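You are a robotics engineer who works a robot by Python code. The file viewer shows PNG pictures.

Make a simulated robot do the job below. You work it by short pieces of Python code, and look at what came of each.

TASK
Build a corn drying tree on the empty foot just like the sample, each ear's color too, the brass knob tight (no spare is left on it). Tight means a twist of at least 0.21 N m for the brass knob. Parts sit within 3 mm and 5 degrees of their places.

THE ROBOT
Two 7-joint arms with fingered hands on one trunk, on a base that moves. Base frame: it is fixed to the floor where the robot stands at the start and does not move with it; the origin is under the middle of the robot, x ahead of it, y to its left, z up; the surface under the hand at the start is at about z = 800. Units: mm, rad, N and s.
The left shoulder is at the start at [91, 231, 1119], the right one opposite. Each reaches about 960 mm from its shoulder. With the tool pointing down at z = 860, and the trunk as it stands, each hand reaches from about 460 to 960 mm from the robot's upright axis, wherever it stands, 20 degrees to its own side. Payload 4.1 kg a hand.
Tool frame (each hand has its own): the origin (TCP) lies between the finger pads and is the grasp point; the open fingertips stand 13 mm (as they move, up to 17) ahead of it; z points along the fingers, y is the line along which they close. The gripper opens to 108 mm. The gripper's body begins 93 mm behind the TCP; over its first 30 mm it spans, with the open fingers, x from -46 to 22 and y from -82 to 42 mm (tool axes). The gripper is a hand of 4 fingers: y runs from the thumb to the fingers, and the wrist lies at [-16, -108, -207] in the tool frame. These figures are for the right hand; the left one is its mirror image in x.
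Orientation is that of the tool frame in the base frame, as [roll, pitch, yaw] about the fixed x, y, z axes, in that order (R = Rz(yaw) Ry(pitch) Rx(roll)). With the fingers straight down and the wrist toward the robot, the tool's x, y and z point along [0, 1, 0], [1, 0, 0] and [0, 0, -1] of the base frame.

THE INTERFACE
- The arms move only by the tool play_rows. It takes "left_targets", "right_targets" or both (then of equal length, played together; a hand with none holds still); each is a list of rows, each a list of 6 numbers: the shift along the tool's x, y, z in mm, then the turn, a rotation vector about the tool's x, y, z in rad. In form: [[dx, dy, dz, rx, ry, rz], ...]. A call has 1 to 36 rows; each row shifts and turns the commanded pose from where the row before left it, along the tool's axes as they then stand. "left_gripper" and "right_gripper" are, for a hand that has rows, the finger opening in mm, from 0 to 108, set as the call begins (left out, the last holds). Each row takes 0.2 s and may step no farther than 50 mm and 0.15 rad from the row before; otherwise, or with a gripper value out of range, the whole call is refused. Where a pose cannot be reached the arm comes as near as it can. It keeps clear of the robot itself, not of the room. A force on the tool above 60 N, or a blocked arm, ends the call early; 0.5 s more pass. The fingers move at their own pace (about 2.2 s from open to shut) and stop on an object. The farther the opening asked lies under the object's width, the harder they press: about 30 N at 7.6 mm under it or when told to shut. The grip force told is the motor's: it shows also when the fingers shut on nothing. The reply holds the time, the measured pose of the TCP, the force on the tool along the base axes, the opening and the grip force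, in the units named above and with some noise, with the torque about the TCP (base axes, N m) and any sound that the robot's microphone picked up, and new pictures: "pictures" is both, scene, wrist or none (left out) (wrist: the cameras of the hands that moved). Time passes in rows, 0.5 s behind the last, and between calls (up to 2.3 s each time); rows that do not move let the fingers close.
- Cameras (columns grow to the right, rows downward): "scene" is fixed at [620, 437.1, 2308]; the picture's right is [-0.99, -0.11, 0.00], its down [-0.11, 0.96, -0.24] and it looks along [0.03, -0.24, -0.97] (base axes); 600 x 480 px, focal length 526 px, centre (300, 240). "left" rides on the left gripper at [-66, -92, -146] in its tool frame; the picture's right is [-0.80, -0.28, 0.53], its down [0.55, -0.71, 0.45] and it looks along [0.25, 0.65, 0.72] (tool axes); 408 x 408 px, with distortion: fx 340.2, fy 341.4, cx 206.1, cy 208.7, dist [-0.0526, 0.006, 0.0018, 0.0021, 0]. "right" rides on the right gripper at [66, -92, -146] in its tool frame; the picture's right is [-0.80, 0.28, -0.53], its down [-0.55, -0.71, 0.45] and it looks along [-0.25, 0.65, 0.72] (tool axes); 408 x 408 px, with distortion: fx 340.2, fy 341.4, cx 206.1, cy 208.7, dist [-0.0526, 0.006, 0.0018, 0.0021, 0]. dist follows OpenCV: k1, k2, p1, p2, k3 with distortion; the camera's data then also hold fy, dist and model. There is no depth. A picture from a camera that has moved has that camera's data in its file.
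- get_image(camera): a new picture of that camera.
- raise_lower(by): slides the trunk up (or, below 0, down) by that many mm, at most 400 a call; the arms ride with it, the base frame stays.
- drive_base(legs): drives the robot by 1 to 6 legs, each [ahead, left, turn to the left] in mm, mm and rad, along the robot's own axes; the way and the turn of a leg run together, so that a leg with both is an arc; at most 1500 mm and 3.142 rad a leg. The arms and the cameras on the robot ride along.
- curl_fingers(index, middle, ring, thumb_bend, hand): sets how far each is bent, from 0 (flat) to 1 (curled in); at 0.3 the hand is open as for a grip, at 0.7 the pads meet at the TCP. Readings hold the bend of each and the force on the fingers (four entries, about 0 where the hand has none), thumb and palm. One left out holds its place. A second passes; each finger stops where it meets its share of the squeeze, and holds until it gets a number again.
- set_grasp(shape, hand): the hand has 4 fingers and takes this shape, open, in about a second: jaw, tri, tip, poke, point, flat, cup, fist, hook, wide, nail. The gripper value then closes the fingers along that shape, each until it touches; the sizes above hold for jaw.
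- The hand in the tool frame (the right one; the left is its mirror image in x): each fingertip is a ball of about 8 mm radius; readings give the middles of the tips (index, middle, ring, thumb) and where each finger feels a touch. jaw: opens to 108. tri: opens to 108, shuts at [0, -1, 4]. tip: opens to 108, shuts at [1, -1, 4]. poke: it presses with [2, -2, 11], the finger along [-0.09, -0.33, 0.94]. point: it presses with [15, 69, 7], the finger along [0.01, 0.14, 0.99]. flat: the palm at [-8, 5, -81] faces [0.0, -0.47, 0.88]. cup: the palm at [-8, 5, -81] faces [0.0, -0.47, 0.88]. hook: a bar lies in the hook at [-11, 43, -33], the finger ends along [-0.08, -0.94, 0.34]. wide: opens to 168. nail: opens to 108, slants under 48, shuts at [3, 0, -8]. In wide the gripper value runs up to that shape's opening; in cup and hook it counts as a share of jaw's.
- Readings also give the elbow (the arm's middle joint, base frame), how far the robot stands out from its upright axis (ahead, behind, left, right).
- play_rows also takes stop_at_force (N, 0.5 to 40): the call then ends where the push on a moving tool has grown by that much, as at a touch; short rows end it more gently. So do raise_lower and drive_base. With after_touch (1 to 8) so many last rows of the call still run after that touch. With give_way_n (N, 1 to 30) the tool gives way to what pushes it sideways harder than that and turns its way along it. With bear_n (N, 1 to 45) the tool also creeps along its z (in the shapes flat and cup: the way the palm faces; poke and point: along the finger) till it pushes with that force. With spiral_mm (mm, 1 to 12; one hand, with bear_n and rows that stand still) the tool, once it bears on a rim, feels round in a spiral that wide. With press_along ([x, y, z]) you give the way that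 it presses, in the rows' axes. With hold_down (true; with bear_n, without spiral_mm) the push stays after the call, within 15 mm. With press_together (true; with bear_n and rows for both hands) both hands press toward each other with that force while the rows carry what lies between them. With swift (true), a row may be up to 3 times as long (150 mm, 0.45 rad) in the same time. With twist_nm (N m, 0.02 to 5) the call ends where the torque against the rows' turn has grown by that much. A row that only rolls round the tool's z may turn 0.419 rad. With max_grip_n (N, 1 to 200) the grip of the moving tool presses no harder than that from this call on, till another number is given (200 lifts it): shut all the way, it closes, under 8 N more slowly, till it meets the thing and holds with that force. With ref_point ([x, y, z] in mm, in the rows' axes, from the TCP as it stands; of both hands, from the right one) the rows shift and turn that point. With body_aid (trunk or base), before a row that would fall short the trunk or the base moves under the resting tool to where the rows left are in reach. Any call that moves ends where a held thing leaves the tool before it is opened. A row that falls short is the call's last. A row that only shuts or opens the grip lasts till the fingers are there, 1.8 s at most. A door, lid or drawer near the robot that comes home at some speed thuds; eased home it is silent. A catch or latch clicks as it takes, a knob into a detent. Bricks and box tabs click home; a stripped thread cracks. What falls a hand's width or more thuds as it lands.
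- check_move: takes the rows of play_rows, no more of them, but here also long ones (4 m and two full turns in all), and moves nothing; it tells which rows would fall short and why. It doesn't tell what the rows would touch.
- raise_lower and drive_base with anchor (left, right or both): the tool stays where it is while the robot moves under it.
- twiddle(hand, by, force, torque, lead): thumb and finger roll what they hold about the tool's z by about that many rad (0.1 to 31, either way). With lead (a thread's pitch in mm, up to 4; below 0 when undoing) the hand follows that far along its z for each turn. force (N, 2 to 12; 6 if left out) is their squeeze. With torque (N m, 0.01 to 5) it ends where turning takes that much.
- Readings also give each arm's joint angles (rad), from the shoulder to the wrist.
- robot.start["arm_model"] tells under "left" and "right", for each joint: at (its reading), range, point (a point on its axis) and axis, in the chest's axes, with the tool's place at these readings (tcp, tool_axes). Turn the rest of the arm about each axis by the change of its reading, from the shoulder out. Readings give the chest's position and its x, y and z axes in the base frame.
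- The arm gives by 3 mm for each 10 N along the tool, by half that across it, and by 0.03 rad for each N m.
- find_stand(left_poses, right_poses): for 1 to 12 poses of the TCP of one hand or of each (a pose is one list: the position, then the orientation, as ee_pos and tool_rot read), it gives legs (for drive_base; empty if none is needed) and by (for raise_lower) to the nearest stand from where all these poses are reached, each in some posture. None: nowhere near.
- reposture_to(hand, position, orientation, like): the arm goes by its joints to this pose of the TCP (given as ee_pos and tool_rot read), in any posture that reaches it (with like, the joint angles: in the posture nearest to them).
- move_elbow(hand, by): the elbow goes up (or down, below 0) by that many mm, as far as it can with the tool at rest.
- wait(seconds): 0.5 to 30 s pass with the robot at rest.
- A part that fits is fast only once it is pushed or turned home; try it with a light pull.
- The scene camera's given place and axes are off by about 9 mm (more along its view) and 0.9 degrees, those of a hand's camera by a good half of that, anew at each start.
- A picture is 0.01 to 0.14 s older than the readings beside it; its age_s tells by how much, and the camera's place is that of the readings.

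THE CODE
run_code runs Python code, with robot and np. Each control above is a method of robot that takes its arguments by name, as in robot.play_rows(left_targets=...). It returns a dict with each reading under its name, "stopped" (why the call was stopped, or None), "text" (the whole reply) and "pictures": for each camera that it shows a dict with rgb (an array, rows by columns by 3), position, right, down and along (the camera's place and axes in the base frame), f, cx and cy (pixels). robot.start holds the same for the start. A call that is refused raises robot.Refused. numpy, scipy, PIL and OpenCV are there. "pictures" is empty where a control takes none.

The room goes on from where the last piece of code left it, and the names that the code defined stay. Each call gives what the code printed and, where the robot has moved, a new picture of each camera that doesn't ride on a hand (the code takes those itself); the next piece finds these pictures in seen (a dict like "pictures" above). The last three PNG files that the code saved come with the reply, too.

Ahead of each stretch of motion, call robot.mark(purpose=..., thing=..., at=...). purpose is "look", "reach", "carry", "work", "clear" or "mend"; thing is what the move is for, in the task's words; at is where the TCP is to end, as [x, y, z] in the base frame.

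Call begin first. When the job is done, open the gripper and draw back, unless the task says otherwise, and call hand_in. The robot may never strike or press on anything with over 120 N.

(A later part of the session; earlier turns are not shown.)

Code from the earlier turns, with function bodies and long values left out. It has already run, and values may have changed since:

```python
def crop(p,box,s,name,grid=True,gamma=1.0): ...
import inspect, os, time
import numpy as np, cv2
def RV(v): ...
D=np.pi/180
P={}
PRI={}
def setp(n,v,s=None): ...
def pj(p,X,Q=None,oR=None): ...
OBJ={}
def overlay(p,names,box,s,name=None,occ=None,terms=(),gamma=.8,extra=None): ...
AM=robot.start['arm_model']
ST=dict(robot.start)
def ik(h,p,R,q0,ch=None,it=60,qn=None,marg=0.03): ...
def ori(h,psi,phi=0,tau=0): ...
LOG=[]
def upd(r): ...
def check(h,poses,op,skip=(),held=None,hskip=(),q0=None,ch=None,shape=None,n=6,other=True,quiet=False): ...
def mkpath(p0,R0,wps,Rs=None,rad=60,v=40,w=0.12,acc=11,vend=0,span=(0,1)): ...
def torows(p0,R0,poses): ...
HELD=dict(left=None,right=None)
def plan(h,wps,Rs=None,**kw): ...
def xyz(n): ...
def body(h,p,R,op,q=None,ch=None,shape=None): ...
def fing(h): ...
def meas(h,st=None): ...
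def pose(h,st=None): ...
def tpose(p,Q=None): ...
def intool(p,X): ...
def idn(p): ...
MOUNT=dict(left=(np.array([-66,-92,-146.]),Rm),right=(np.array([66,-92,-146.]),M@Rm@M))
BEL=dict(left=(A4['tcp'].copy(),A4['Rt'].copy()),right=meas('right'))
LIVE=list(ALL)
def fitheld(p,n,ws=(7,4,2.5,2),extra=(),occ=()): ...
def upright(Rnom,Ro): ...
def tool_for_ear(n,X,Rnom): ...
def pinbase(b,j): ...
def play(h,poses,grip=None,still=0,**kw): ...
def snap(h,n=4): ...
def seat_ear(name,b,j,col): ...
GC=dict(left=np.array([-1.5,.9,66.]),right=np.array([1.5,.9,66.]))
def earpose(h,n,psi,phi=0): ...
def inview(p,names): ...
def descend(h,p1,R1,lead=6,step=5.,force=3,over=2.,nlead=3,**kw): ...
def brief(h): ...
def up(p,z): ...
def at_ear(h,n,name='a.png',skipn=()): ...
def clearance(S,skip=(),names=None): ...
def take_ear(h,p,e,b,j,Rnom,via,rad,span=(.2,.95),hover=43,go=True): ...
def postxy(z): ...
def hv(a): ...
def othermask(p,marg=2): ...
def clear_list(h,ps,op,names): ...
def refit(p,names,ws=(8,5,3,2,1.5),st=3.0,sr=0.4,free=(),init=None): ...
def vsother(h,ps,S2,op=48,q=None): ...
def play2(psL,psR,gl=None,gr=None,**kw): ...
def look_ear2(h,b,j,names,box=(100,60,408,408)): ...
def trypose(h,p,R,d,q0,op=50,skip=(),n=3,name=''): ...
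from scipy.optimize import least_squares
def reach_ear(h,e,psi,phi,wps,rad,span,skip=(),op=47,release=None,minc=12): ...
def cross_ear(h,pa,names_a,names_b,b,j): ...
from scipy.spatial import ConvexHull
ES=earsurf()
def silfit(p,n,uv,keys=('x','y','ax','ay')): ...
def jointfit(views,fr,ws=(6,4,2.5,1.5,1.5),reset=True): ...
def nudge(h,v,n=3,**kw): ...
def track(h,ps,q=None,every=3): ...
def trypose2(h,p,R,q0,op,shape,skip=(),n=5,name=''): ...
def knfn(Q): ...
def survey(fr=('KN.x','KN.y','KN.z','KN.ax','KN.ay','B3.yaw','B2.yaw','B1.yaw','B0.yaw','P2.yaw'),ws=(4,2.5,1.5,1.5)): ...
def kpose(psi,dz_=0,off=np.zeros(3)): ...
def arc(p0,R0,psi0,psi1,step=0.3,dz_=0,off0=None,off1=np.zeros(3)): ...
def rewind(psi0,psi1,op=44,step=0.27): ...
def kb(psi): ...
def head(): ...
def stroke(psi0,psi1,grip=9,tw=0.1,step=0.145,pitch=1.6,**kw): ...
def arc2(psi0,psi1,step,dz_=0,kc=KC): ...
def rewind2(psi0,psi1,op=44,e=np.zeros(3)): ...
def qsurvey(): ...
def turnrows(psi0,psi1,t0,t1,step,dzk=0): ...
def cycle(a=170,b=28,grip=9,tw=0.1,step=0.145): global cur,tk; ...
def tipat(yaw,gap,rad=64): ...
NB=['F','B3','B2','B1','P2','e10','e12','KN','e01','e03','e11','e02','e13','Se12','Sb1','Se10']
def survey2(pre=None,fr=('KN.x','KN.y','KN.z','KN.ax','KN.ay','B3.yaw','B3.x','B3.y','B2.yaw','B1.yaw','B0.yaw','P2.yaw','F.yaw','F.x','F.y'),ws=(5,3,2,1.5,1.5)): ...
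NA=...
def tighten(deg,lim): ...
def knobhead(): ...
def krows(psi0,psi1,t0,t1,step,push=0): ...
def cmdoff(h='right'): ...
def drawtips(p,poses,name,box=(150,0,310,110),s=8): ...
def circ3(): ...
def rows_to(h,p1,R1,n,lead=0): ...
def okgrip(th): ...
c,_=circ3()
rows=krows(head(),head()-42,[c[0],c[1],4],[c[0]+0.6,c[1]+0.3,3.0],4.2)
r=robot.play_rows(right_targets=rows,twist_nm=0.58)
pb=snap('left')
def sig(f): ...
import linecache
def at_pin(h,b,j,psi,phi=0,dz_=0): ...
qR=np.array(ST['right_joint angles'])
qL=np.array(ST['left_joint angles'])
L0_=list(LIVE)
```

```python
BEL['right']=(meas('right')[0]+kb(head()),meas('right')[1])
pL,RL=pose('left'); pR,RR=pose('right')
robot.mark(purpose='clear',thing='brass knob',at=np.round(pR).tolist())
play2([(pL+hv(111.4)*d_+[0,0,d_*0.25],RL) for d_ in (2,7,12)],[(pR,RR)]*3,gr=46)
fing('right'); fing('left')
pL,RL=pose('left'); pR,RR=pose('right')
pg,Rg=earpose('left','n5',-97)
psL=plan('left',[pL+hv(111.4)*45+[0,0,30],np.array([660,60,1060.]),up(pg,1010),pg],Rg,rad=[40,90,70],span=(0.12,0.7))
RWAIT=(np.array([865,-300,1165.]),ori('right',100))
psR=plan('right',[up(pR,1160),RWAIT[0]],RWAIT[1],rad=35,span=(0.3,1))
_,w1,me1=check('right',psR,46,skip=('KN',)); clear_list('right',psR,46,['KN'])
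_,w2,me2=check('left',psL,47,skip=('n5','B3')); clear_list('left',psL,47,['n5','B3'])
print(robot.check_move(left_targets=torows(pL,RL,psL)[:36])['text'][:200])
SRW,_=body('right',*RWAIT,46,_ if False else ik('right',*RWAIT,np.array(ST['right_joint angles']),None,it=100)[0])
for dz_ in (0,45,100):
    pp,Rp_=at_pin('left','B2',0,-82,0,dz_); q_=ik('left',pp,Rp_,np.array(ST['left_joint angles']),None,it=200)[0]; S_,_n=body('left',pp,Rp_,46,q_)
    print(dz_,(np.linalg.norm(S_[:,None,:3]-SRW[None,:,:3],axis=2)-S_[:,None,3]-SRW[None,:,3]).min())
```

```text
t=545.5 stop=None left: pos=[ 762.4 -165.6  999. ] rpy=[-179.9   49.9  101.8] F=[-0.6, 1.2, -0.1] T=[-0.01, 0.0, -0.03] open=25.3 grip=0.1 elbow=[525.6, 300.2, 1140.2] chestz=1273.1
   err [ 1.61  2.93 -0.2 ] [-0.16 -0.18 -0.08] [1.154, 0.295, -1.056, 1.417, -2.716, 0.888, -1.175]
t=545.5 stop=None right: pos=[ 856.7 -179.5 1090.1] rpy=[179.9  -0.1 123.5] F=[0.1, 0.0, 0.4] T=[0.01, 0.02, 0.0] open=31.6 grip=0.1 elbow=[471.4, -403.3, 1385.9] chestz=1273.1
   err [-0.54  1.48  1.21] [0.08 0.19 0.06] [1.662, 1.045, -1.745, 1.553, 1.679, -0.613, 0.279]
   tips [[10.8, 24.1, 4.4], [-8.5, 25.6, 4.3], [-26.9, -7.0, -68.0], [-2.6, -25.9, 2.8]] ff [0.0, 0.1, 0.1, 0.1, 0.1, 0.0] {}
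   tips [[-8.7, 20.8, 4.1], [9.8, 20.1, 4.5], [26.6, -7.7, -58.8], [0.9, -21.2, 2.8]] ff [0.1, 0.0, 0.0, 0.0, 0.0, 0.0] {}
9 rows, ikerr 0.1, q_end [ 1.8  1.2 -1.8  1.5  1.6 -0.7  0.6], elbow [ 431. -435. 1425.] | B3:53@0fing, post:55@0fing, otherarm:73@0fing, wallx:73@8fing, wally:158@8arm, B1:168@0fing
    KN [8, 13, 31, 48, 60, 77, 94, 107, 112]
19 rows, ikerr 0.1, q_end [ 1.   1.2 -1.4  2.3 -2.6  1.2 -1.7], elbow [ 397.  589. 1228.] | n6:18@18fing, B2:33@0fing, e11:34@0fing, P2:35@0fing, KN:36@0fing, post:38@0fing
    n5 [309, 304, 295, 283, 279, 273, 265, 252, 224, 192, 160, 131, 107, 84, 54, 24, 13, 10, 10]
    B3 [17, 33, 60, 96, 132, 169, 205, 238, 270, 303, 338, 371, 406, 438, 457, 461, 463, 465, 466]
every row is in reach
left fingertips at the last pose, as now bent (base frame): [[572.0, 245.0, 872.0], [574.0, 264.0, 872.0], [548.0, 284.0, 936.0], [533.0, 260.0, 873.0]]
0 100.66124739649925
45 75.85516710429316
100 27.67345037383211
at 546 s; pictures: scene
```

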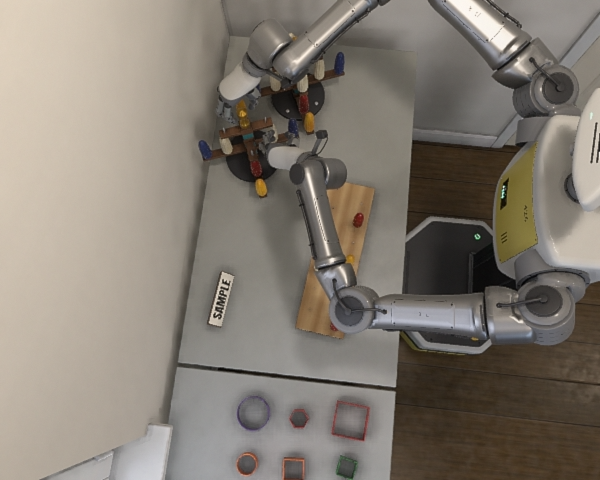

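```python
RWAIT=(np.array([862,-325,1168.]),ori('right',100))
psR=plan('right',[up(pR,1162),RWAIT[0]],RWAIT[1],rad=35,span=(0.3,1),v=25)
psR=[pose('right')]+psR
_,w1,me1=check('right',psR,46,skip=('KN',)); clear_list('right',psR,46,['KN'])
if w1[0][1][0]>30 and me1<1:
    robot.mark(purpose='reach',thing='white ear',at=pg.round().tolist())
    play2(psL,psR,gl=47)
    pic=snap('left',5); names=[x for x in inview(pic,LIVE) if x not in('knob','Sk')]
    T=refit(pic,names,st=2); print('ear in tool',intool(pic,xyz('n5')),intool(pic,xyz('n5')+[0,0,62]),'bel-meas',pose('left')[0]-meas('left')[0])
    overlay(pic,names,(0,0,408,408),2,'a.png',terms=T)
```

```text
12 rows, ikerr 0.0, q_end [ 1.8  1.2 -1.8  1.5  1.7 -0.7  0.5], elbow [ 423. -444. 1423.] | B3:48@0fing, post:50@0fing, otherarm:69@0fing, wallx:76@11fing, B2:112@0fing, wally:149@11arm
    KN [8, 8, 13, 29, 45, 52, 61, 77, 94, 114, 128, 133]
t=550.6 stop=None left: pos=[553.  258.3 876.4] rpy=[179.9   0.4  83.1] F=[-0.1, -0.4, -0.8] T=[-0.01, 0.0, -0.01] open=46.3 grip=0.0 elbow=[397.7, 590.3, 1223.8] chestz=1278.2
   err [ 1.92  2.28 -4.02] [-0.42 -0.1   0.08] [0.979, 1.157, -1.393, 2.246, -2.649, 1.138, -1.677]
t=550.6 stop=None right: pos=[ 860.6 -322.8 1167.8] rpy=[-179.6    0.1   99.3] F=[0.2, -0.2, -0.8] T=[-0.02, -0.02, 0.01] open=45.1 grip=0.2 elbow=[421.6, -440.6, 1426.4] chestz=1278.2
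   err [-1.4  2.2 -0.2] [-0.19  0.41 -0.71] [1.765, 1.22, -1.824, 1.506, 1.634, -0.742, 0.534]
i199: tx=1.41(0.07) ty=-1.38(0.03) tz=0.47(0.09) rx=0.16(0.03) ry=-0.07(0.04) rz=0.01(0.03)
rms 0.49 332
ear in tool [-2.01 -2.76 62.24] [-2.2  -2.54  0.25] bel-meas [ 1.57 -2.    0.27]
at 551 s; pictures: scene, a.png
```

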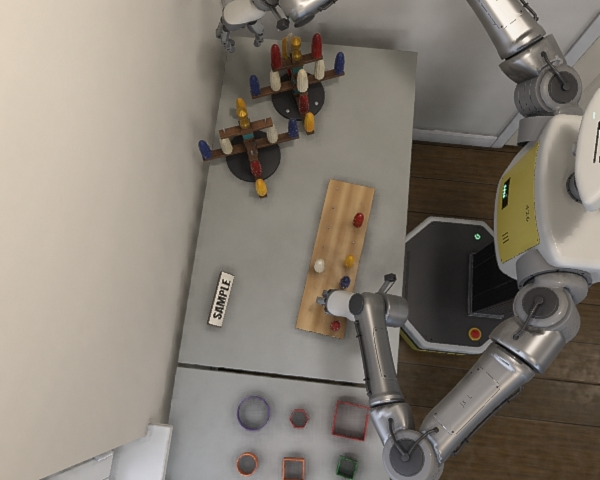

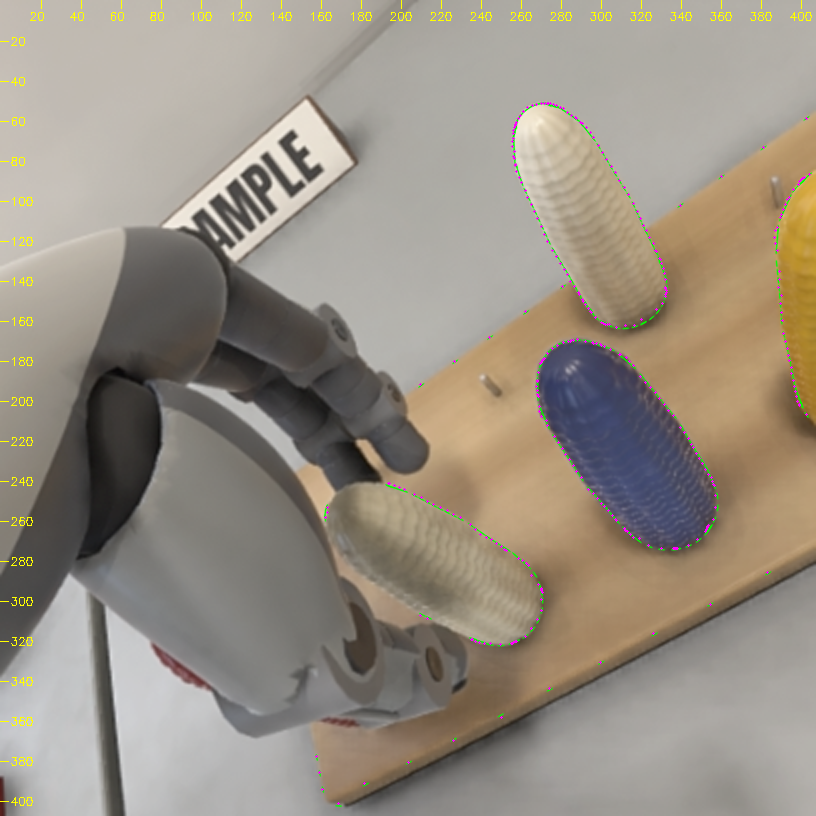

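```python
Rn=ori('left',-82,0); nlog=len(LOG)
via=lambda a,b:[up(a,1040),up(b,1095)]
n=take_ear('left',pic,'n5','B2',0,Rn,via,[90,40],span=(0.2,0.8),hover=45)
if n:
    print([ (r['time_s'],r['left_ee_pos'],r['left_opening']) for r in LOG[nlog-1:]])
    NL2=['B2','B3','B1','B0','P2','F','KN','e10','e11','e00','e12']
    pic=look_ear2('left','B2',0,NL2)
```

```text
20 rows, ikerr 0.0, q_end [ 1.6  0.  -1.2  0.7 -2.3  1.3 -2. ], elbow [ 533.  155. 1292.] | held/B2:13@19, n6:26@0fing, held/B3:27@19, held/table:30@0, held/P2:31@19, held/KN:31@18
t=552.5 stop=None left: pos=[550.3 255.9 877.8] rpy=[179.9   0.4  83.1] F=[0.4, 0.0, 0.4] T=[-0.01, 0.02, 0.04] open=19.8 grip=9.6 elbow=[398.2, 588.7, 1225.5] chestz=1278.2
   err [-0.77 -0.12  1.14] [-0.22  0.08  0.02] mean F [0.07, -0.11, 0.13]
t=557.9 stop=None left: pos=[ 831.3 -122.1 1053.3] rpy=[178.5   0.1  97.8] F=[-0.4, 0.6, -0.7] T=[-0.01, -0.01, 0.0] open=18.2 grip=12.5 elbow=[531.6, 161.8, 1298.2] chestz=1275.9
   err [-2.22  1.42 -0.04] [-0.07 -0.13 -0.2 ] mean F None
   tips [[-9.9, 16.3, 3.8], [10.0, 14.4, 4.0], [27.1, -3.3, -71.1], [1.8, -19.9, 3.5]] ff [7.1, 3.3, 0.0, 0.0, 10.2, 0.1] {'left_touch': [[-9.5, 11.6, 4.7], [5.6, 9.9, 5.7], None, [-1.1, -14.5, 2.6]]}
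[(550.6, [553.0, 258.3, 876.4], 46.3), (552.5, [550.3, 255.9, 877.8], 19.8), (557.9, [831.3, -122.1, 1053.3], 18.2)]
i200: tx=-2.50(0.13) ty=-1.18(0.05) tz=-0.24(0.14) rx=-0.12(0.02) ry=0.07(0.03) rz=0.16(0.03)
rms 0.68 381
in hand [-3.73 -1.56 62.49] tilt [ 0.4  -0.95  0.  ] rms 0.37 72 | ear bottom - pin base [-4.47 -2.57 44.64] tilt [-1.09  0.94] bel-meas [-1.5  -2.18 -0.05]
at 558 s; pictures: scene, a.png
```

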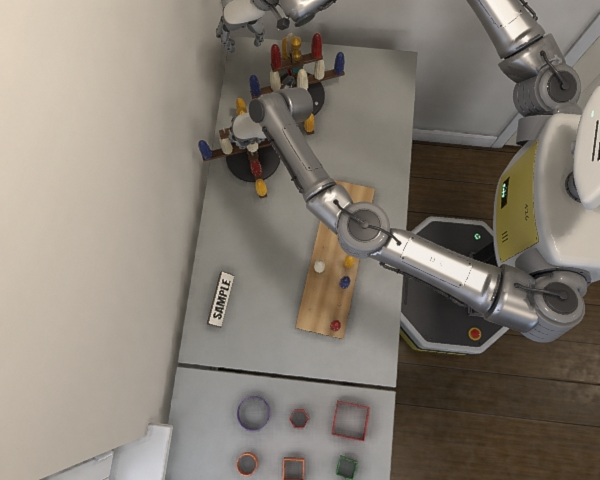

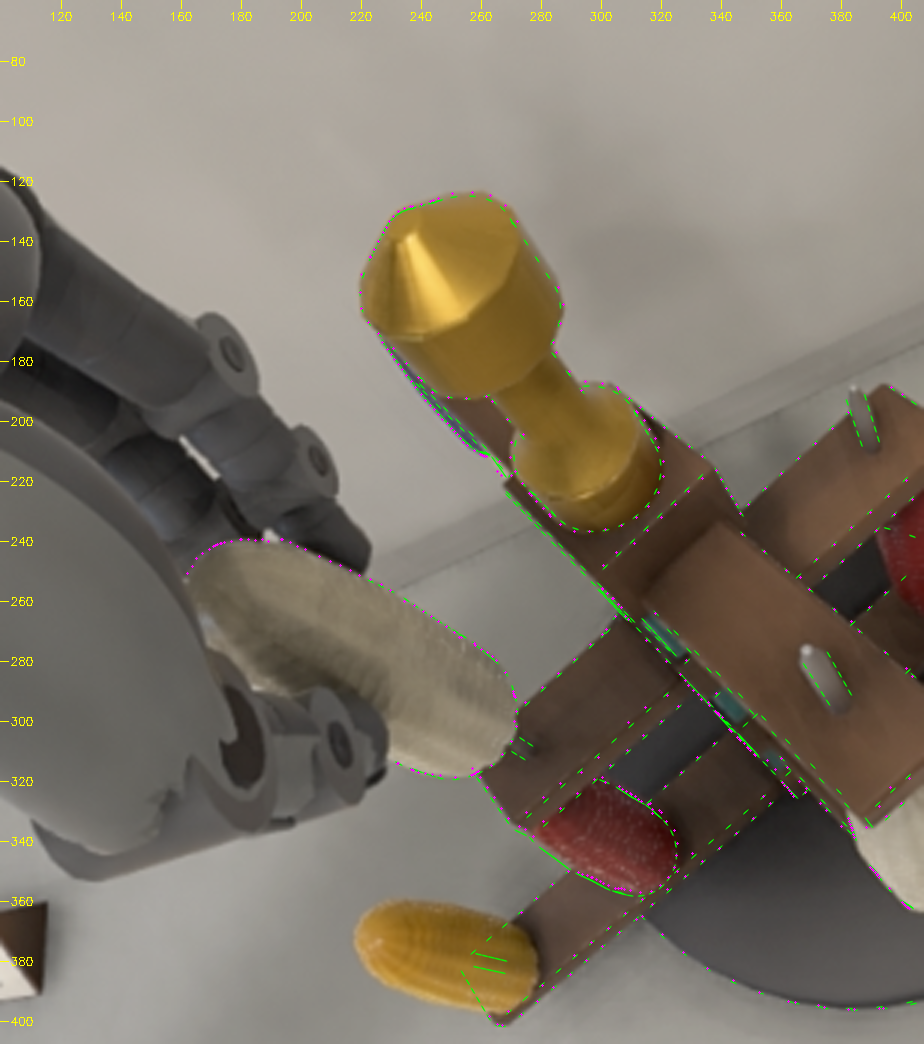

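```python
BEL['right']=(meas('right')[0]+kb(100),meas('right')[1])
pr_=snap('right',6); pr_['occ']=LIVE+['hl']; othermask(pr_)
for k in('tx','ty','tz'): setp(pr_['id']+'.'+k,0,2.0); setp(pic['id']+'.'+k,0,1.5)
NR2=[x for x in inview(pr_,LIVE) if x not in('knob','post')]; print(NR2)
NL2=['B2','B3','B1','B0','P2','F','KN','e11','e00','e02']
fr_=['B3.yaw','B3.x','B3.y','B2.yaw','B2.x','B2.y','B1.yaw','B0.yaw','P2.yaw','KN.x','KN.y']
print({k:(round(P[k],2),PRI[k]) for k in fr_})
T=jointfit([(pic,NL2),(pr_,NR2)],fr_,ws=(4,2.5,1.5,1.5)); BEL['left']=tpose(pic)
f_,sd=fitheld(pic,'hl',ws=(1.5,1.5)); print(xyz('hl')-pinbase('B2',0),'bel-meas',pose('left')[0]-meas('left')[0],'cmd-meas',cmdoff('left'))
overlay(pic,NL2+['hl'],(130,100,408,408),3,'a.png'); overlay(pr_,NR2+['hl'],(0,0,408,408),2,'b.png')
```

```text
['F', 'SF', 'Sb0', 'Ss0', 'Se00', 'Se01', 'Se10', 'Se12', 'Se30', 'B0', 'e03', 'P0', 'B1', 'e12', 'P1', 'e01', 'B2', 'P2', 'e10', 'e11', 'B3', 'KN']
{'B3.yaw': (np.float64(0.41), (0, 2.5)), 'B3.x': (np.float64(0.28), (0.0, 0.35)), 'B3.y': (np.float64(0.0), (0.0, 0.35)), 'B2.yaw': (np.float64(-0.78), (0, 2.5)), 'B2.x': (np.float64(0.06), (0.0, 0.35)), 'B2.y': (np.float64(-0.02), (0.0, 0.35)), 'B1.yaw': (np.float64(-0.95), (0, 2.5)), 'B0.yaw': (np.float64(-1.0), (0, 2.5)), 'P2.yaw': (np.float64(0.03), (0, 2.5)), 'KN.x': (np.float64(-0.29), (-1.3, 1)), 'KN.y': (np.float64(-0.17), (1.0, 1))}
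i200: tx=-1.19(0.20) ty=-1.52(0.15) tz=-1.18(0.16) rx=0.09(0.04) ry=0.35(0.05) rz=0.44(0.06)
i201: tx=2.33(0.30) ty=-0.46(0.31) tz=-1.22(0.27) rx=0.13(0.06) ry=0.17(0.07) rz=0.23(0.06)
B3: yaw=0.77(0.14) x=0.52(0.17) y=-0.11(0.13)
B2: yaw=-1.04(0.09) x=0.71(0.10) y=-0.20(0.11)
B1: yaw=-0.71(0.08)
B0: yaw=-0.95(0.06)
P2: yaw=0.63(0.96)
KN: x=0.20(0.20) y=-1.07(0.16)
rms 0.47 806
[-4.33 -2.59 43.68] bel-meas [-0.19 -2.52 -1.  ] cmd-meas [-0.28 -1.8   0.46]
at 558 s; pictures: scene, a.png, b.png
```

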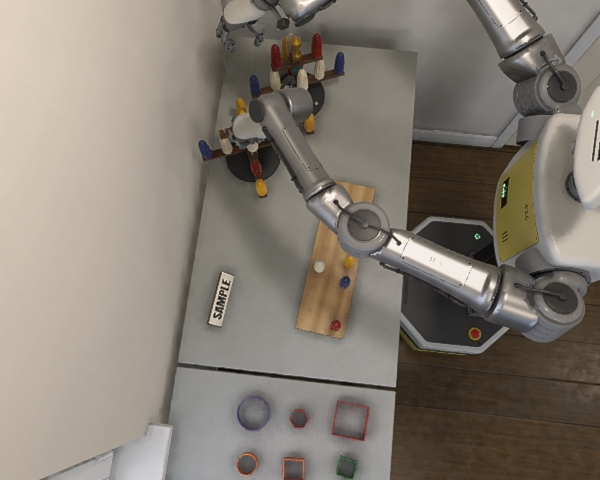

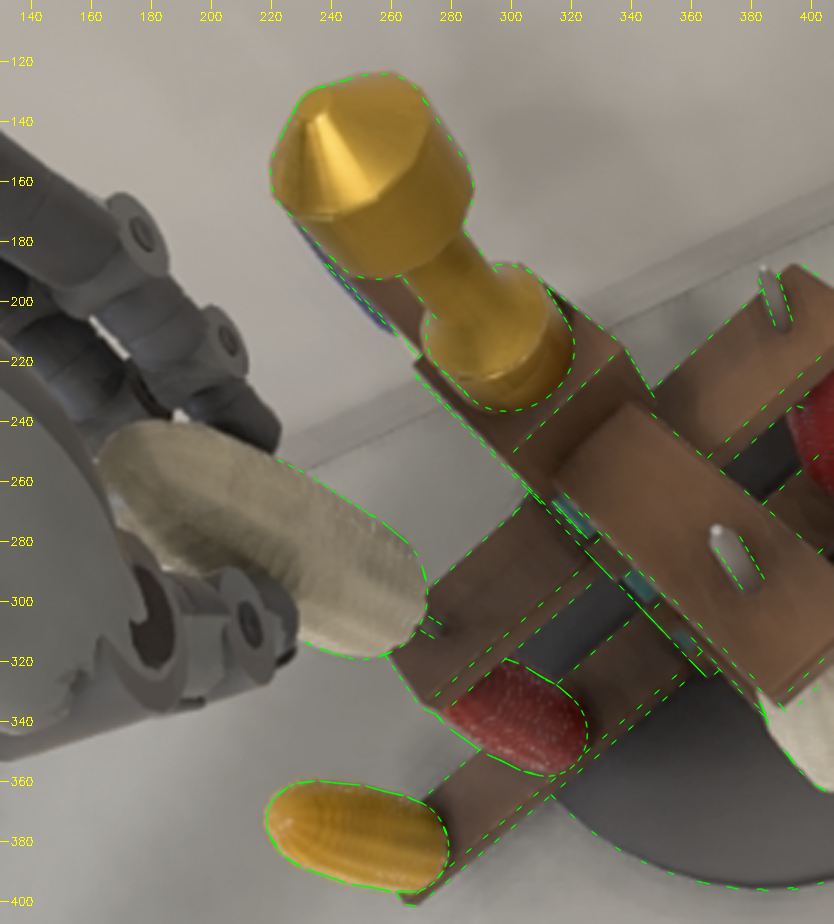

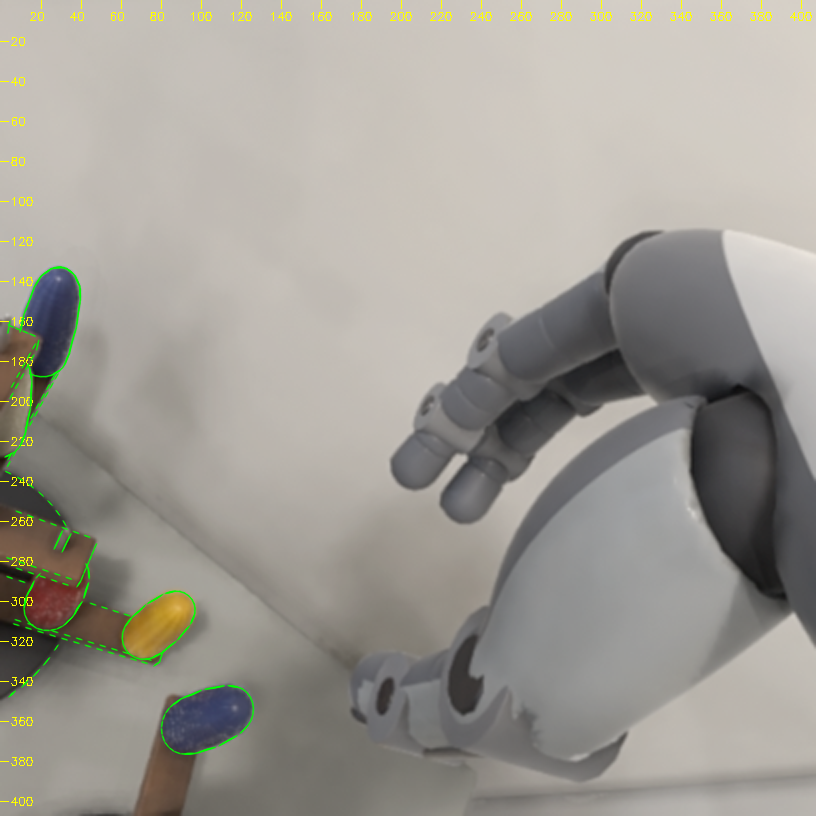

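```python
p1,R1=tool_for_ear('hl',pinbase('B2',0)+[0,0.5,0],Rn)
robot.mark(purpose='carry',thing='white ear',at=p1.round().tolist())
r=descend('left',p1,R1,lead=8)
pic=look_ear2('left','B2',0,NL2)
```

```text
t=560.6 stop=None left: pos=[ 839.4 -122.3 1008.7] rpy=[179.2  -0.7  97.7] F=[0.5, -0.6, 2.6] T=[-0.01, -0.05, -0.01] open=18.9 grip=11.7 elbow=[521.9, 144.6, 1272.0] chestz=1276.0
   err [3.04 0.06 2.04] [-0.21 -0.48 -0.26] mean F None
   above seat by -2.0
i202: tx=0.01(0.08) ty=-0.92(0.03) tz=1.48(0.07) rx=-0.13(0.02) ry=0.02(0.03) rz=0.25(0.03)
rms 0.59 474
in hand [-3.95 -1.75 62.46] tilt [ 0.84 -1.09  0.  ] rms 0.43 71 | ear bottom - pin base [ 0.4  -1.33  0.03] tilt [0.34 0.38] bel-meas [-2.59 -1.43 -0.04]
at 561 s; pictures: scene, a.png
```

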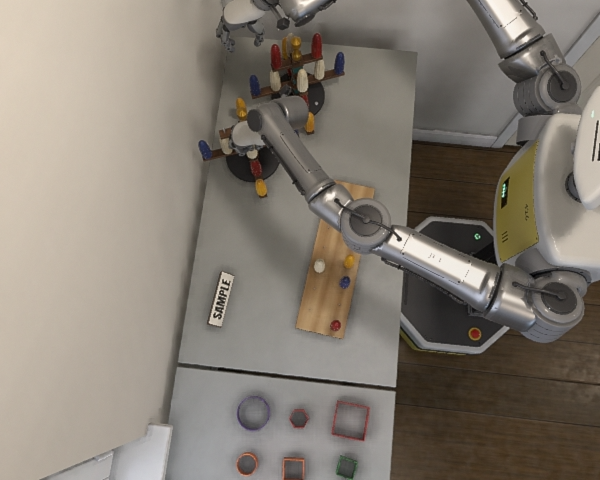

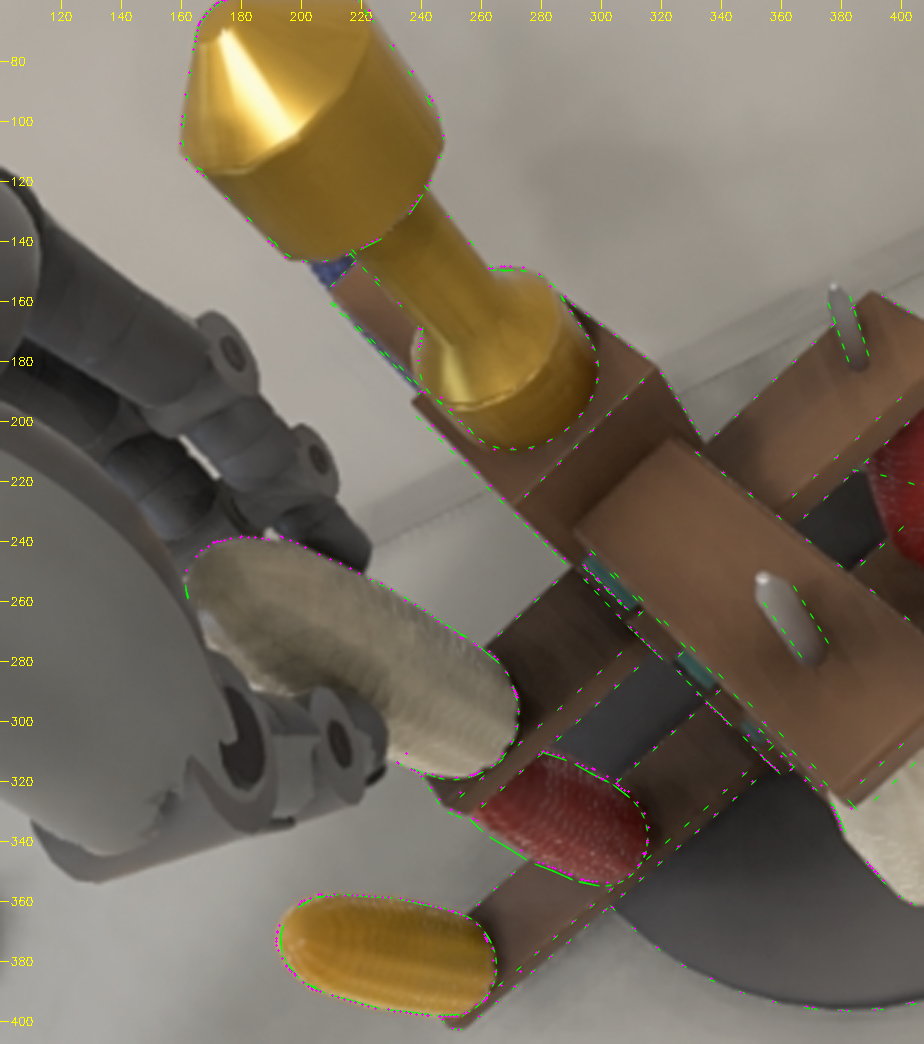

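```python
seat_ear('e20','B2',0,'white'); HELD['left']=None
qR=np.array(ST['right_joint angles']); SRs={}
for e,psi in (('f4',98),('n1',98),('n6',98),('n6',110),('n6',120)):
    pg,Rg=earpose('right',e,psi); q=qR.copy()
    ps=mkpath(*pose('right'),[np.array([700,-60,1170.]),up(pg,1030),pg],Rg,rad=80)
    for p_,R_ in ps: q,er,a_,pts=ik('right',p_,R_,q,None,it=25)
    rg=AM['right']['rg']; S_,nf=body('right',pg,Rg,47,q); c=clearance(S_,(e,)); k=min(c,key=lambda k:c[k].min())
    print(e,psi,'err %.1f'%er,'marg %.2f'%np.minimum(q-rg[:,0],rg[:,1]-q).min(),q.round(2),pts[3].round(),k,round(c[k].min()))
    SRs[(e,psi)]=np.vstack([S_,body('right',up(pg,1040),Rg,47,ik('right',up(pg,1040),Rg,q,None,it=60)[0])[0]])
def sdist(A_,B_): return (np.linalg.norm(A_[:,None,:3]-B_[None,:,:3],axis=2)-A_[:,None,3]-B_[None,:,3]).min()
for X_,psi,ph in (((640,520,1080),-90,0),((700,500,1100),-80,0),((760,450,1100),-70,0),((800,380,1150),-70,0),((600,580,1050),-80,0)):
    Rl_=ori('left',psi,ph); q=np.array(ST['left_joint angles'])
    for p_,R_ in mkpath(*pose('left'),[up(pose('left')[0],1090),np.array(X_,float)],Rl_,rad=40): q,er,a_,pts=ik('left',p_,R_,q,None,it=25)
    S_,nf=body('left',np.array(X_,float),Rl_,47,q); rg=AM['left']['rg']
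    print(X_,'err %.1f'%er,'marg %.2f'%np.minimum(q-rg[:,0],rg[:,1]-q).min(),pts[3].round(),{k:round(sdist(S_,v)) for k,v in SRs.items()})
```

```text
f4 98 err 0.0 marg 0.58 [ 1.55  0.32 -1.99  1.92  0.6  -1.22  2.21] [ 555. -167. 1269.] n3 25
n1 98 err 0.0 marg 0.03 [ 1.82  0.35 -2.54  2.36  0.23 -1.2   2.84] [ 549. -163. 1368.] RK 54
n6 98 err 0.0 marg 0.29 [ 1.7  -0.11 -1.95  1.62  0.87 -1.21  2.27] [ 509.    0. 1275.] RK 54
n6 110 err 0.0 marg 0.35 [ 1.65 -0.05 -1.95  1.66  0.74 -1.12  2.12] [ 521.  -26. 1267.] RK 54
n6 120 err 0.0 marg 0.41 [ 1.61  0.   -1.94  1.68  0.65 -1.03  1.96] [ 529.  -48. 1259.] RK 54
(640, 520, 1080) err 0.1 marg 0.27 [ 230.  654. 1380.] {('f4', 98): 208, ('n1', 98): 354, ('n6', 98): 87, ('n6', 110): 109, ('n6', 120): 126}
(700, 500, 1100) err 0.0 marg 0.55 [ 292.  642. 1362.] {('f4', 98): 199, ('n1', 98): 341, ('n6', 98): 123, ('n6', 110): 123, ('n6', 120): 123}
(760, 450, 1100) err 0.0 marg 0.83 [ 371.  608. 1344.] {('f4', 98): 197, ('n1', 98): 320, ('n6', 98): 136, ('n6', 110): 136, ('n6', 120): 133}
(800, 380, 1150) err 0.0 marg 0.70 [ 428.  564. 1352.] {('f4', 98): 198, ('n1', 98): 302, ('n6', 98): 131, ('n6', 110): 137, ('n6', 120): 145}
(600, 580, 1050) err 0.0 marg 0.41 [ 192.  654. 1394.] {('f4', 98): 247, ('n1', 98): 361, ('n6', 98): 100, ('n6', 110): 125, ('n6', 120): 146}
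at 561 s; pictures: none, as the robot has not moved
```

```python
SRs={}
for e,psi in (('f4',100),('n1',125),('n6',112)):
    pg,Rg=earpose('right',e,psi); q=qR.copy()
    ps=mkpath(*pose('right'),[np.array([700,-60,1170.]),up(pg,1030),pg],Rg,rad=80); A_=[]
    for p_,R_ in ps:
        q,er,a_,pts=ik('right',p_,R_,q,None,it=25); A_.append(body('right',p_,R_,47,q)[0])
    rg=AM['right']['rg']; S_,nf=body('right',pg,Rg,47,q); c=clearance(S_,(e,)); k=min(c,key=lambda k:c[k].min())
    print(e,psi,'err %.1f'%er,'marg %.2f'%np.minimum(q-rg[:,0],rg[:,1]-q).min(),q.round(2),pts[3].round(),k,round(c[k].min()))
    SRs[(e,psi)]=np.vstack(A_[::2]+[A_[-1]])
tM,RM=MOUNT['left']
for X_,psi,ph in (((830,200,1060),-85,55),((860,230,1050),-90,55),((880,180,1050),-90,60),((850,280,1050),-90,55),((880,250,1000),-95,60)):
    Rl_=ori('left',psi,ph); q=np.array(ST['left_joint angles']); X_=np.array(X_,float); mm=9
    for p_,R_ in mkpath(*pose('left'),[up(pose('left')[0],1090),X_],Rl_,rad=40,span=(0.2,1)):
        q,er,a_,pts=ik('left',p_,R_,q,None,it=25); rg=AM['left']['rg']; mm=min(mm,np.minimum(q-rg[:,0],rg[:,1]-q).min())
    S_,nf=body('left',X_,Rl_,47,q); c=clearance(S_,()); k=min(c,key=lambda k:c[k].min())
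    C_=X_+Rl_@tM; Rc_=Rl_@RM; uv=[(lambda d:(206+340*d[0]/d[2],209+340*d[1]/d[2]))(Rc_.T@(Y-C_)) for Y in (postxy(1110),postxy(820),pinbase('B3',0)+[0,0,50],pinbase('B3',1)+[0,0,50])]
    print(X_,'err %.1f'%er,'marg %.2f'%mm,pts[3].round(),{k:round(sdist(S_,v)) for k,v in SRs.items()},k,round(c[k].min()),np.round(uv).tolist(),round(np.linalg.norm(C_-postxy(1000))))
```

```text
f4 100 err 0.0 marg 0.58 [ 1.54  0.33 -1.99  1.92  0.58 -1.2   2.17] [ 555. -172. 1267.] n3 25
n1 125 err 0.1 marg 0.05 [ 1.71  0.58 -2.51  2.28 -0.12 -0.95  2.39] [ 545. -257. 1350.] RK 54
n6 112 err 0.0 marg 0.36 [ 1.64 -0.04 -1.95  1.66  0.72 -1.11  2.09] [ 523.  -30. 1266.] RK 54
[ 830.  200. 1060.] err 0.0 marg 0.40 [ 420.  546. 1157.] {('f4', 100): 112, ('n1', 125): 234, ('n6', 112): 86} wallx 111 [[594.0, 238.0], [384.0, 368.0], [484.0, 232.0], [599.0, 321.0]] 510
[ 860.  230. 1050.] err 0.1 marg 0.07 [ 433.  516. 1130.] {('f4', 100): 151, ('n1', 125): 279, ('n6', 112): 78} wallx 79 [[614.0, 229.0], [400.0, 360.0], [502.0, 226.0], [617.0, 308.0]] 533
[ 880.  180. 1050.] err 0.0 marg 0.06 [ 453.  475. 1111.] {('f4', 100): 154, ('n1', 125): 250, ('n6', 112): 41} wallx 59 [[581.0, 267.0], [362.0, 391.0], [469.0, 257.0], [582.0, 350.0]] 492
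[ 850.  280. 1050.] err 0.0 marg 0.03 [ 415.  510. 1094.] {('f4', 100): 169, ('n1', 125): 312, ('n6', 112): 76} wallx 89 [[621.0, 223.0], [417.0, 349.0], [516.0, 221.0], [624.0, 296.0]] 581
[ 880.  250. 1000.] err 145.7 marg 0.03 [ 391.  495. 1051.] {('f4', 100): 181, ('n1', 125): 322, ('n6', 112): 67} wallx 56 [[619.0, 208.0], [400.0, 344.0], [510.0, 208.0], [617.0, 284.0]] 550
at 561 s; pictures: none, as the robot has not moved
```

```python
print(AM['right']['rg'].T)
pL,RL=pose('left'); pR,RR=pose('right')
LPARK=(np.array([790,370,1130.]),ori('left',-72))
psL=plan('left',[up(pL,1100),LPARK[0]],LPARK[1],rad=45,span=(0.2,1))
pg,Rg=earpose('right','f4',100)
psR0=plan('right',[np.array([760,-190,1185.]),up(pg,1040),pg],Rg,rad=[100,90])
delay=9
psR=[pose('right')]*delay+psR0
print(len(psL),len(psR))
_,w2,me2=check('left',psL,46,skip=('e20',),other=False); clear_list('left',psL,44,['e20','KN'])
_,w1,me1=check('right',psR0,47,skip=('f4',),other=False); clear_list('right',psR0,47,['f4'])
def mutual(psL,psR,lag=(0,2,-2)):
    SL_=[];SR_=[]; q=np.array(ST['left_joint angles'])
    for p_,R_ in psL: q=ik('left',p_,R_,q,None,it=25)[0]; SL_.append(body('left',p_,R_,47,q)[0])
    q=np.array(ST['right_joint angles'])
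    for p_,R_ in psR: q=ik('right',p_,R_,q,None,it=25)[0]; SR_.append(body('right',p_,R_,47,q)[0])
    N=max(len(SL_),len(SR_))
    return [round(min(sdist(SL_[int(np.clip(i+l,0,len(SL_)-1))],SR_[min(i,len(SR_)-1)]) for l in lag)) for i in range(N)]
print(mutual(psL,psR))
nn=len(psR); rl=torows(pL,RL,psL); rl+= [[0.]*6]*(nn-len(rl))
print(robot.check_move(left_targets=rl[:36],right_targets=torows(pR,RR,psR)[:36])['text'][:200])
```

```text
[[-1.15 -0.4  -2.57  0.03 -2.86 -2.01 -3.  ]
 [ 2.97  2.57  2.57  2.51  2.86  2.01  3.  ]]
18 31
18 rows, ikerr 0.1, q_end [ 1.4  1.2 -1.2  1.5 -2.   1.3 -2.1], elbow [ 425.  568. 1345.] | KN:20@0hand, B3:23@0fing, P2:30@0fing, post:35@0fing, B2:37@0fing, e10:50@0fing
    e20 [7, 9, 21, 49, 70, 98, 132, 168, 205, 243, 281, 320, 355, 385, 415, 438, 453, 458]
    KN [19, 25, 37, 47, 83, 123, 162, 202, 242, 273, 303, 334, 366, 400, 433, 458, 473, 479]
22 rows, ikerr 0.0, q_end [ 1.5  0.3 -2.   1.9  0.6 -1.2  2.2], elbow [ 555. -174. 1264.] | n3:25@21fing, n4:40@21fing, RK:54@21fing, table:68@21fing, wallx:82@0fing, n1:124@21arm
    f4 [572, 559, 538, 510, 479, 447, 413, 379, 343, 308, 273, 240, 208, 178, 150, 118, 84, 50, 23, 12, 10, 10]
[89, 72, 89, 72, 89, 72, 96, 129, 164, 195, 219, 236, 246, 254, 262, 269, 275, 272, 261, 244, 223, 208, 197, 186, 188, 202, 216, 232, 245, 255, 258]
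every row is in reach
left fingertips at the last pose, as now bent (base frame): [[813.0, 368.0, 1126.0], [806.0, 385.0, 1126.0], [783.0, 397.0, 1201.0], [776.0, 367.0, 1127.0]]
right fingertips at t
at 561 s; pictures: scene
```

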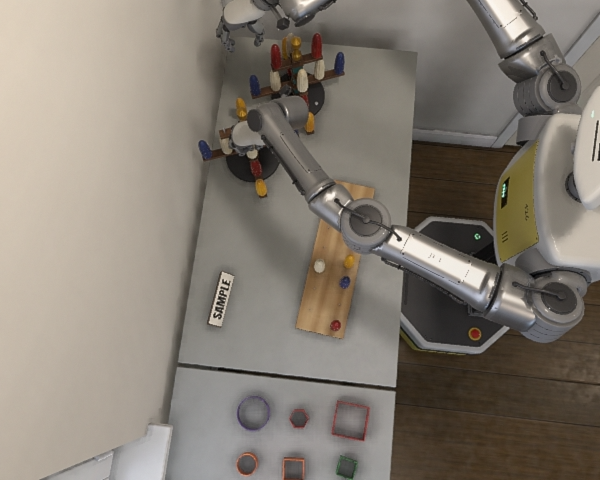

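```python
psR=[pose('right')]*6+psR0
m_=mutual(psL,psR); print(min(m_))
if min(m_)>60:
    robot.mark(purpose='clear',thing='white ear',at=LPARK[0].round().tolist()); play('left',[],grip=45,still=1)
    robot.mark(purpose='reach',thing='white ear',at=pg.round().tolist())
    play2(psL,psR,gr=47)
    pic=snap('right',5); names=[x for x in inview(pic,LIVE) if x not in('knob','Sk')]
    T=refit(pic,names,st=2); print('ear in tool',intool(pic,xyz('f4')),intool(pic,xyz('f4')+[0,0,62]),'bel-meas',pose('right')[0]-meas('right')[0],'cmd-meas',cmdoff())
    overlay(pic,names,(0,0,408,408),2,'a.png',terms=T)
```

```text
72
t=562.2 stop=None left: pos=[ 837.5 -121.1 1007.3] rpy=[179.3  -0.6  97.7] F=[0.2, -0.8, 0.0] T=[-0.02, 0.0, 0.0] open=45.0 grip=0.0 elbow=[521.9, 144.6, 1272.0] chestz=1275.9
   err [ 0.69  2.63 -1.36] [-0.1  -0.23 -0.5 ] mean F [0.18, -0.32, 1.0]
t=569.0 stop=None left: pos=[ 795.7  373.6 1130.5] rpy=[179.7   0.1 107.3] F=[0.0, -1.0, 0.3] T=[0.03, 0.01, 0.0] open=44.7 grip=0.1 elbow=[424.4, 564.4, 1339.7] chestz=1280.3
   err [5.7 3.6 0.5] [-0.03 -0.29 -0.74] [1.363, 1.201, -1.141, 1.527, -1.997, 1.269, -2.157]
t=569.0 stop=None right: pos=[619.8 154.6 877.3] rpy=[179.8   0.  100. ] F=[0.1, -0.3, -1.2] T=[0.01, 0.0, 0.0] open=45.9 grip=0.1 elbow=[553.3, -176.0, 1251.5] chestz=1280.3
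   err [ 0.98  2.69 -3.12] [ 0.04 -0.2  -0.02] [1.492, 0.33, -1.963, 1.899, 0.552, -1.216, 2.14]
i203: tx=3.13(0.12) ty=-1.20(0.07) tz=-5.71(0.31) rx=-0.11(0.06) ry=-0.73(0.05) rz=0.11(0.04)
rms 0.38 95
ear in tool [ 2.81 -3.6  58.96] [ 2.56 -2.71 -3.03] bel-meas [ 2.8  -3.1  -3.86] cmd-meas [ 1.39 -0.69  1.03]
at 569 s; pictures: scene, a.png
```

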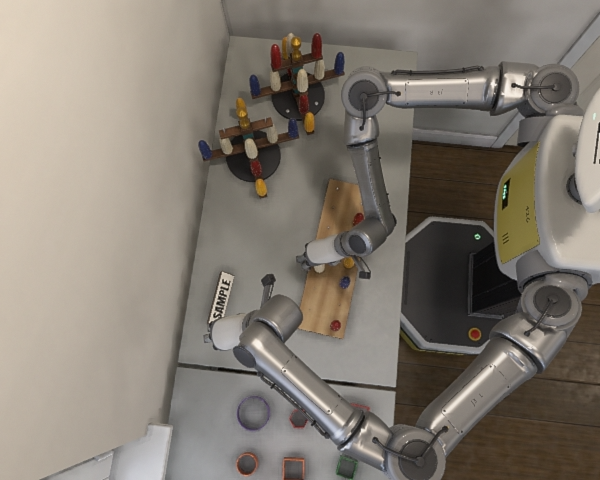

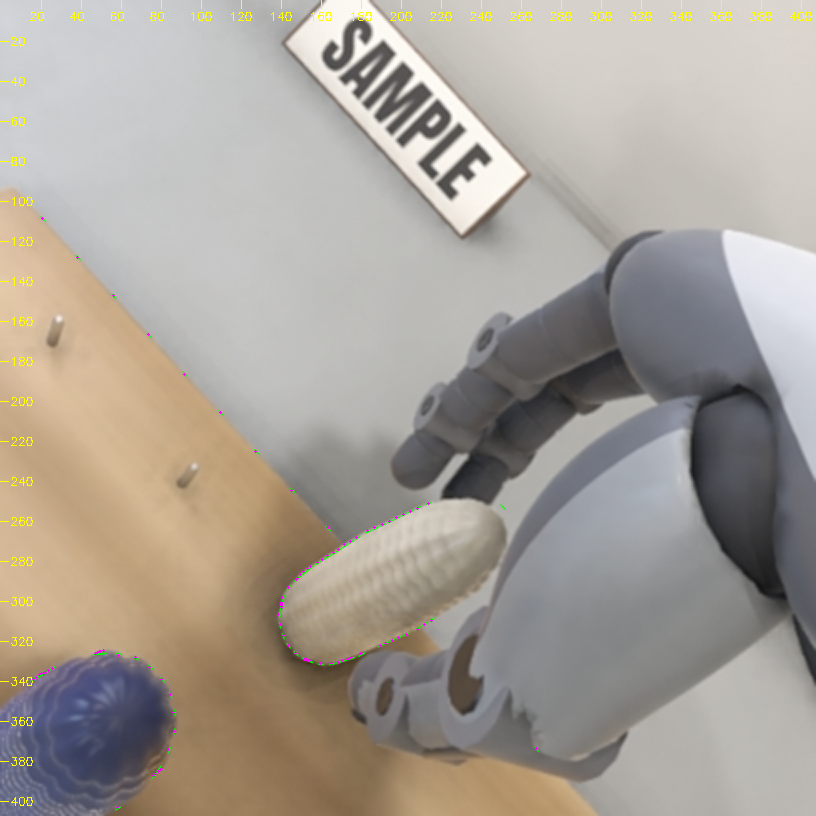

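```python
BEL['right']=(meas('right')[0]+[0,-1,-0.5],meas('right')[1])
pic=snap('right',8)
print(names); names=['f4','n4','RK']
for k in('tx','ty'): setp(pic['id']+'.'+k,0,2)
setp(pic['id']+'.tz',0,0.8)
T=jointfit([(pic,names)],[],ws=(4,2.5,1.5))
print('ear in tool',intool(pic,xyz('f4')),intool(pic,xyz('f4')+[0,0,62]),'bel-meas',tpose(pic)[0]-meas('right')[0])
overlay(pic,names,(120,220,280,350),6,'a.png',terms=T); crop(pic,(120,220,280,350),6,'b.png')
```

```text
['F', 'post', 'f4', 'n3', 'n4', 'RK', 'B0', 'e02', 'P0', 'e12', 'e01', 'e00']
i204: tx=2.40(0.12) ty=-1.77(0.07) tz=-3.13(0.30) rx=-0.10(0.06) ry=-0.57(0.05) rz=0.15(0.04)
rms 0.41 98
ear in tool [ 2.64 -3.37 59.53] [ 2.43 -2.53 -2.46] bel-meas [ 2.59 -3.   -3.3 ]
at 569 s; pictures: a.png, b.png
```

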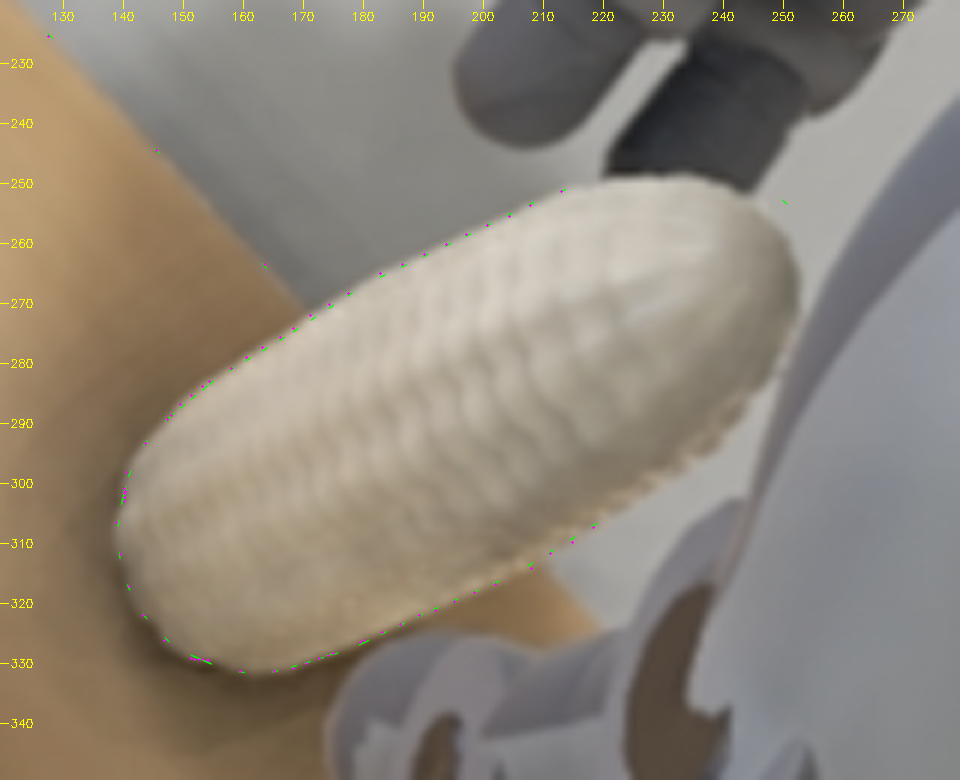

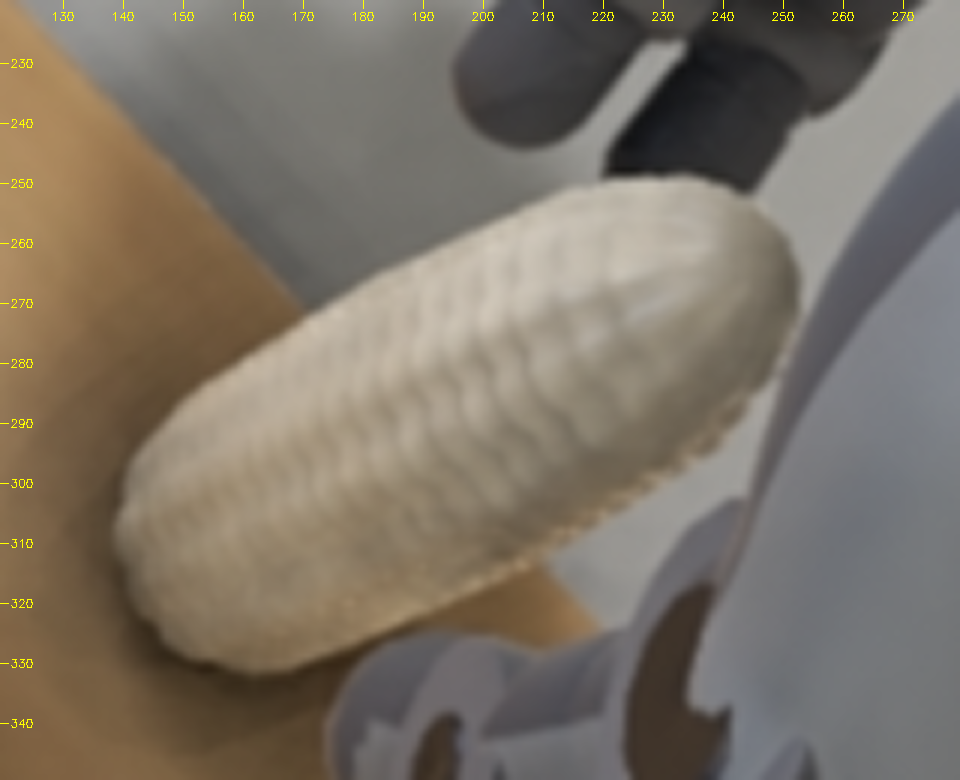

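```python
def outfit(p,n,uv,sd=(2.5,2.5,1.5),lean=1.0):
    """camera shift (and the ear's small lean on its pin) from outline points of a standing ear"""
    keys=[p['id']+'.'+k for k in('tx','ty','tz')]; uv=np.array(uv,float)
    for k in idn(p): P[k]=0
    def res_(x):
        Q_=dict(P); Q_.update(zip(keys,x[:3])); R_=RV(np.r_[x[3:5],0]*D); H=ConvexHull(pj(p,ES@R_.T+xyz(n),Q_)).equations
        return np.r_[(uv@H[:,:2].T+H[:,2]).max(1)/0.6,x[:3]/np.array(sd),x[3:]/lean]
    s=least_squares(res_,np.zeros(5),x_scale=1.0,diff_step=None); P.update(zip(keys,s.x[:3])); print((s.fun[:len(uv)]*0.6).round(1),s.x)
    print('ear in tool',intool(p,xyz(n)),intool(p,xyz(n)+RV(np.r_[s.x[3:5],0]*D)@[0,0,62]),'bel-meas',tpose(p)[0]-meas(p['cam'])[0])
uv=[(214,251),(222,249),(233,248.5),(241,250.5),(247,255),(251.5,262),(253,269),(250,279),(243,289),(230,300),(216,310),(200,318),(180,326),(163,331.8),(150,329),(141,319),(138.7,307),(142,296),(150,286.5),(170,273),(190,262)]
outfit(pic,'f4',uv)
overlay(pic,names,(0,100,408,408),2,'a.png')
```

```text
[ 0.4  0.2  0.6  0.5 -0.6 -0.6  0.4  0.3 -0.1  0.1  1.4  0.4 -0.6 -0.1  0.3  0.  -0.1 -0.3  0.3  0.2  0.2] [ 3.08 -1.86 -2.54 -0.36 -0.2 ]
ear in tool [ 2.64 -3.47 60.15] [ 3.06 -3.35 -1.85] bel-meas [ 3.27 -3.1  -2.72]
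at 569 s; pictures: a.png
```

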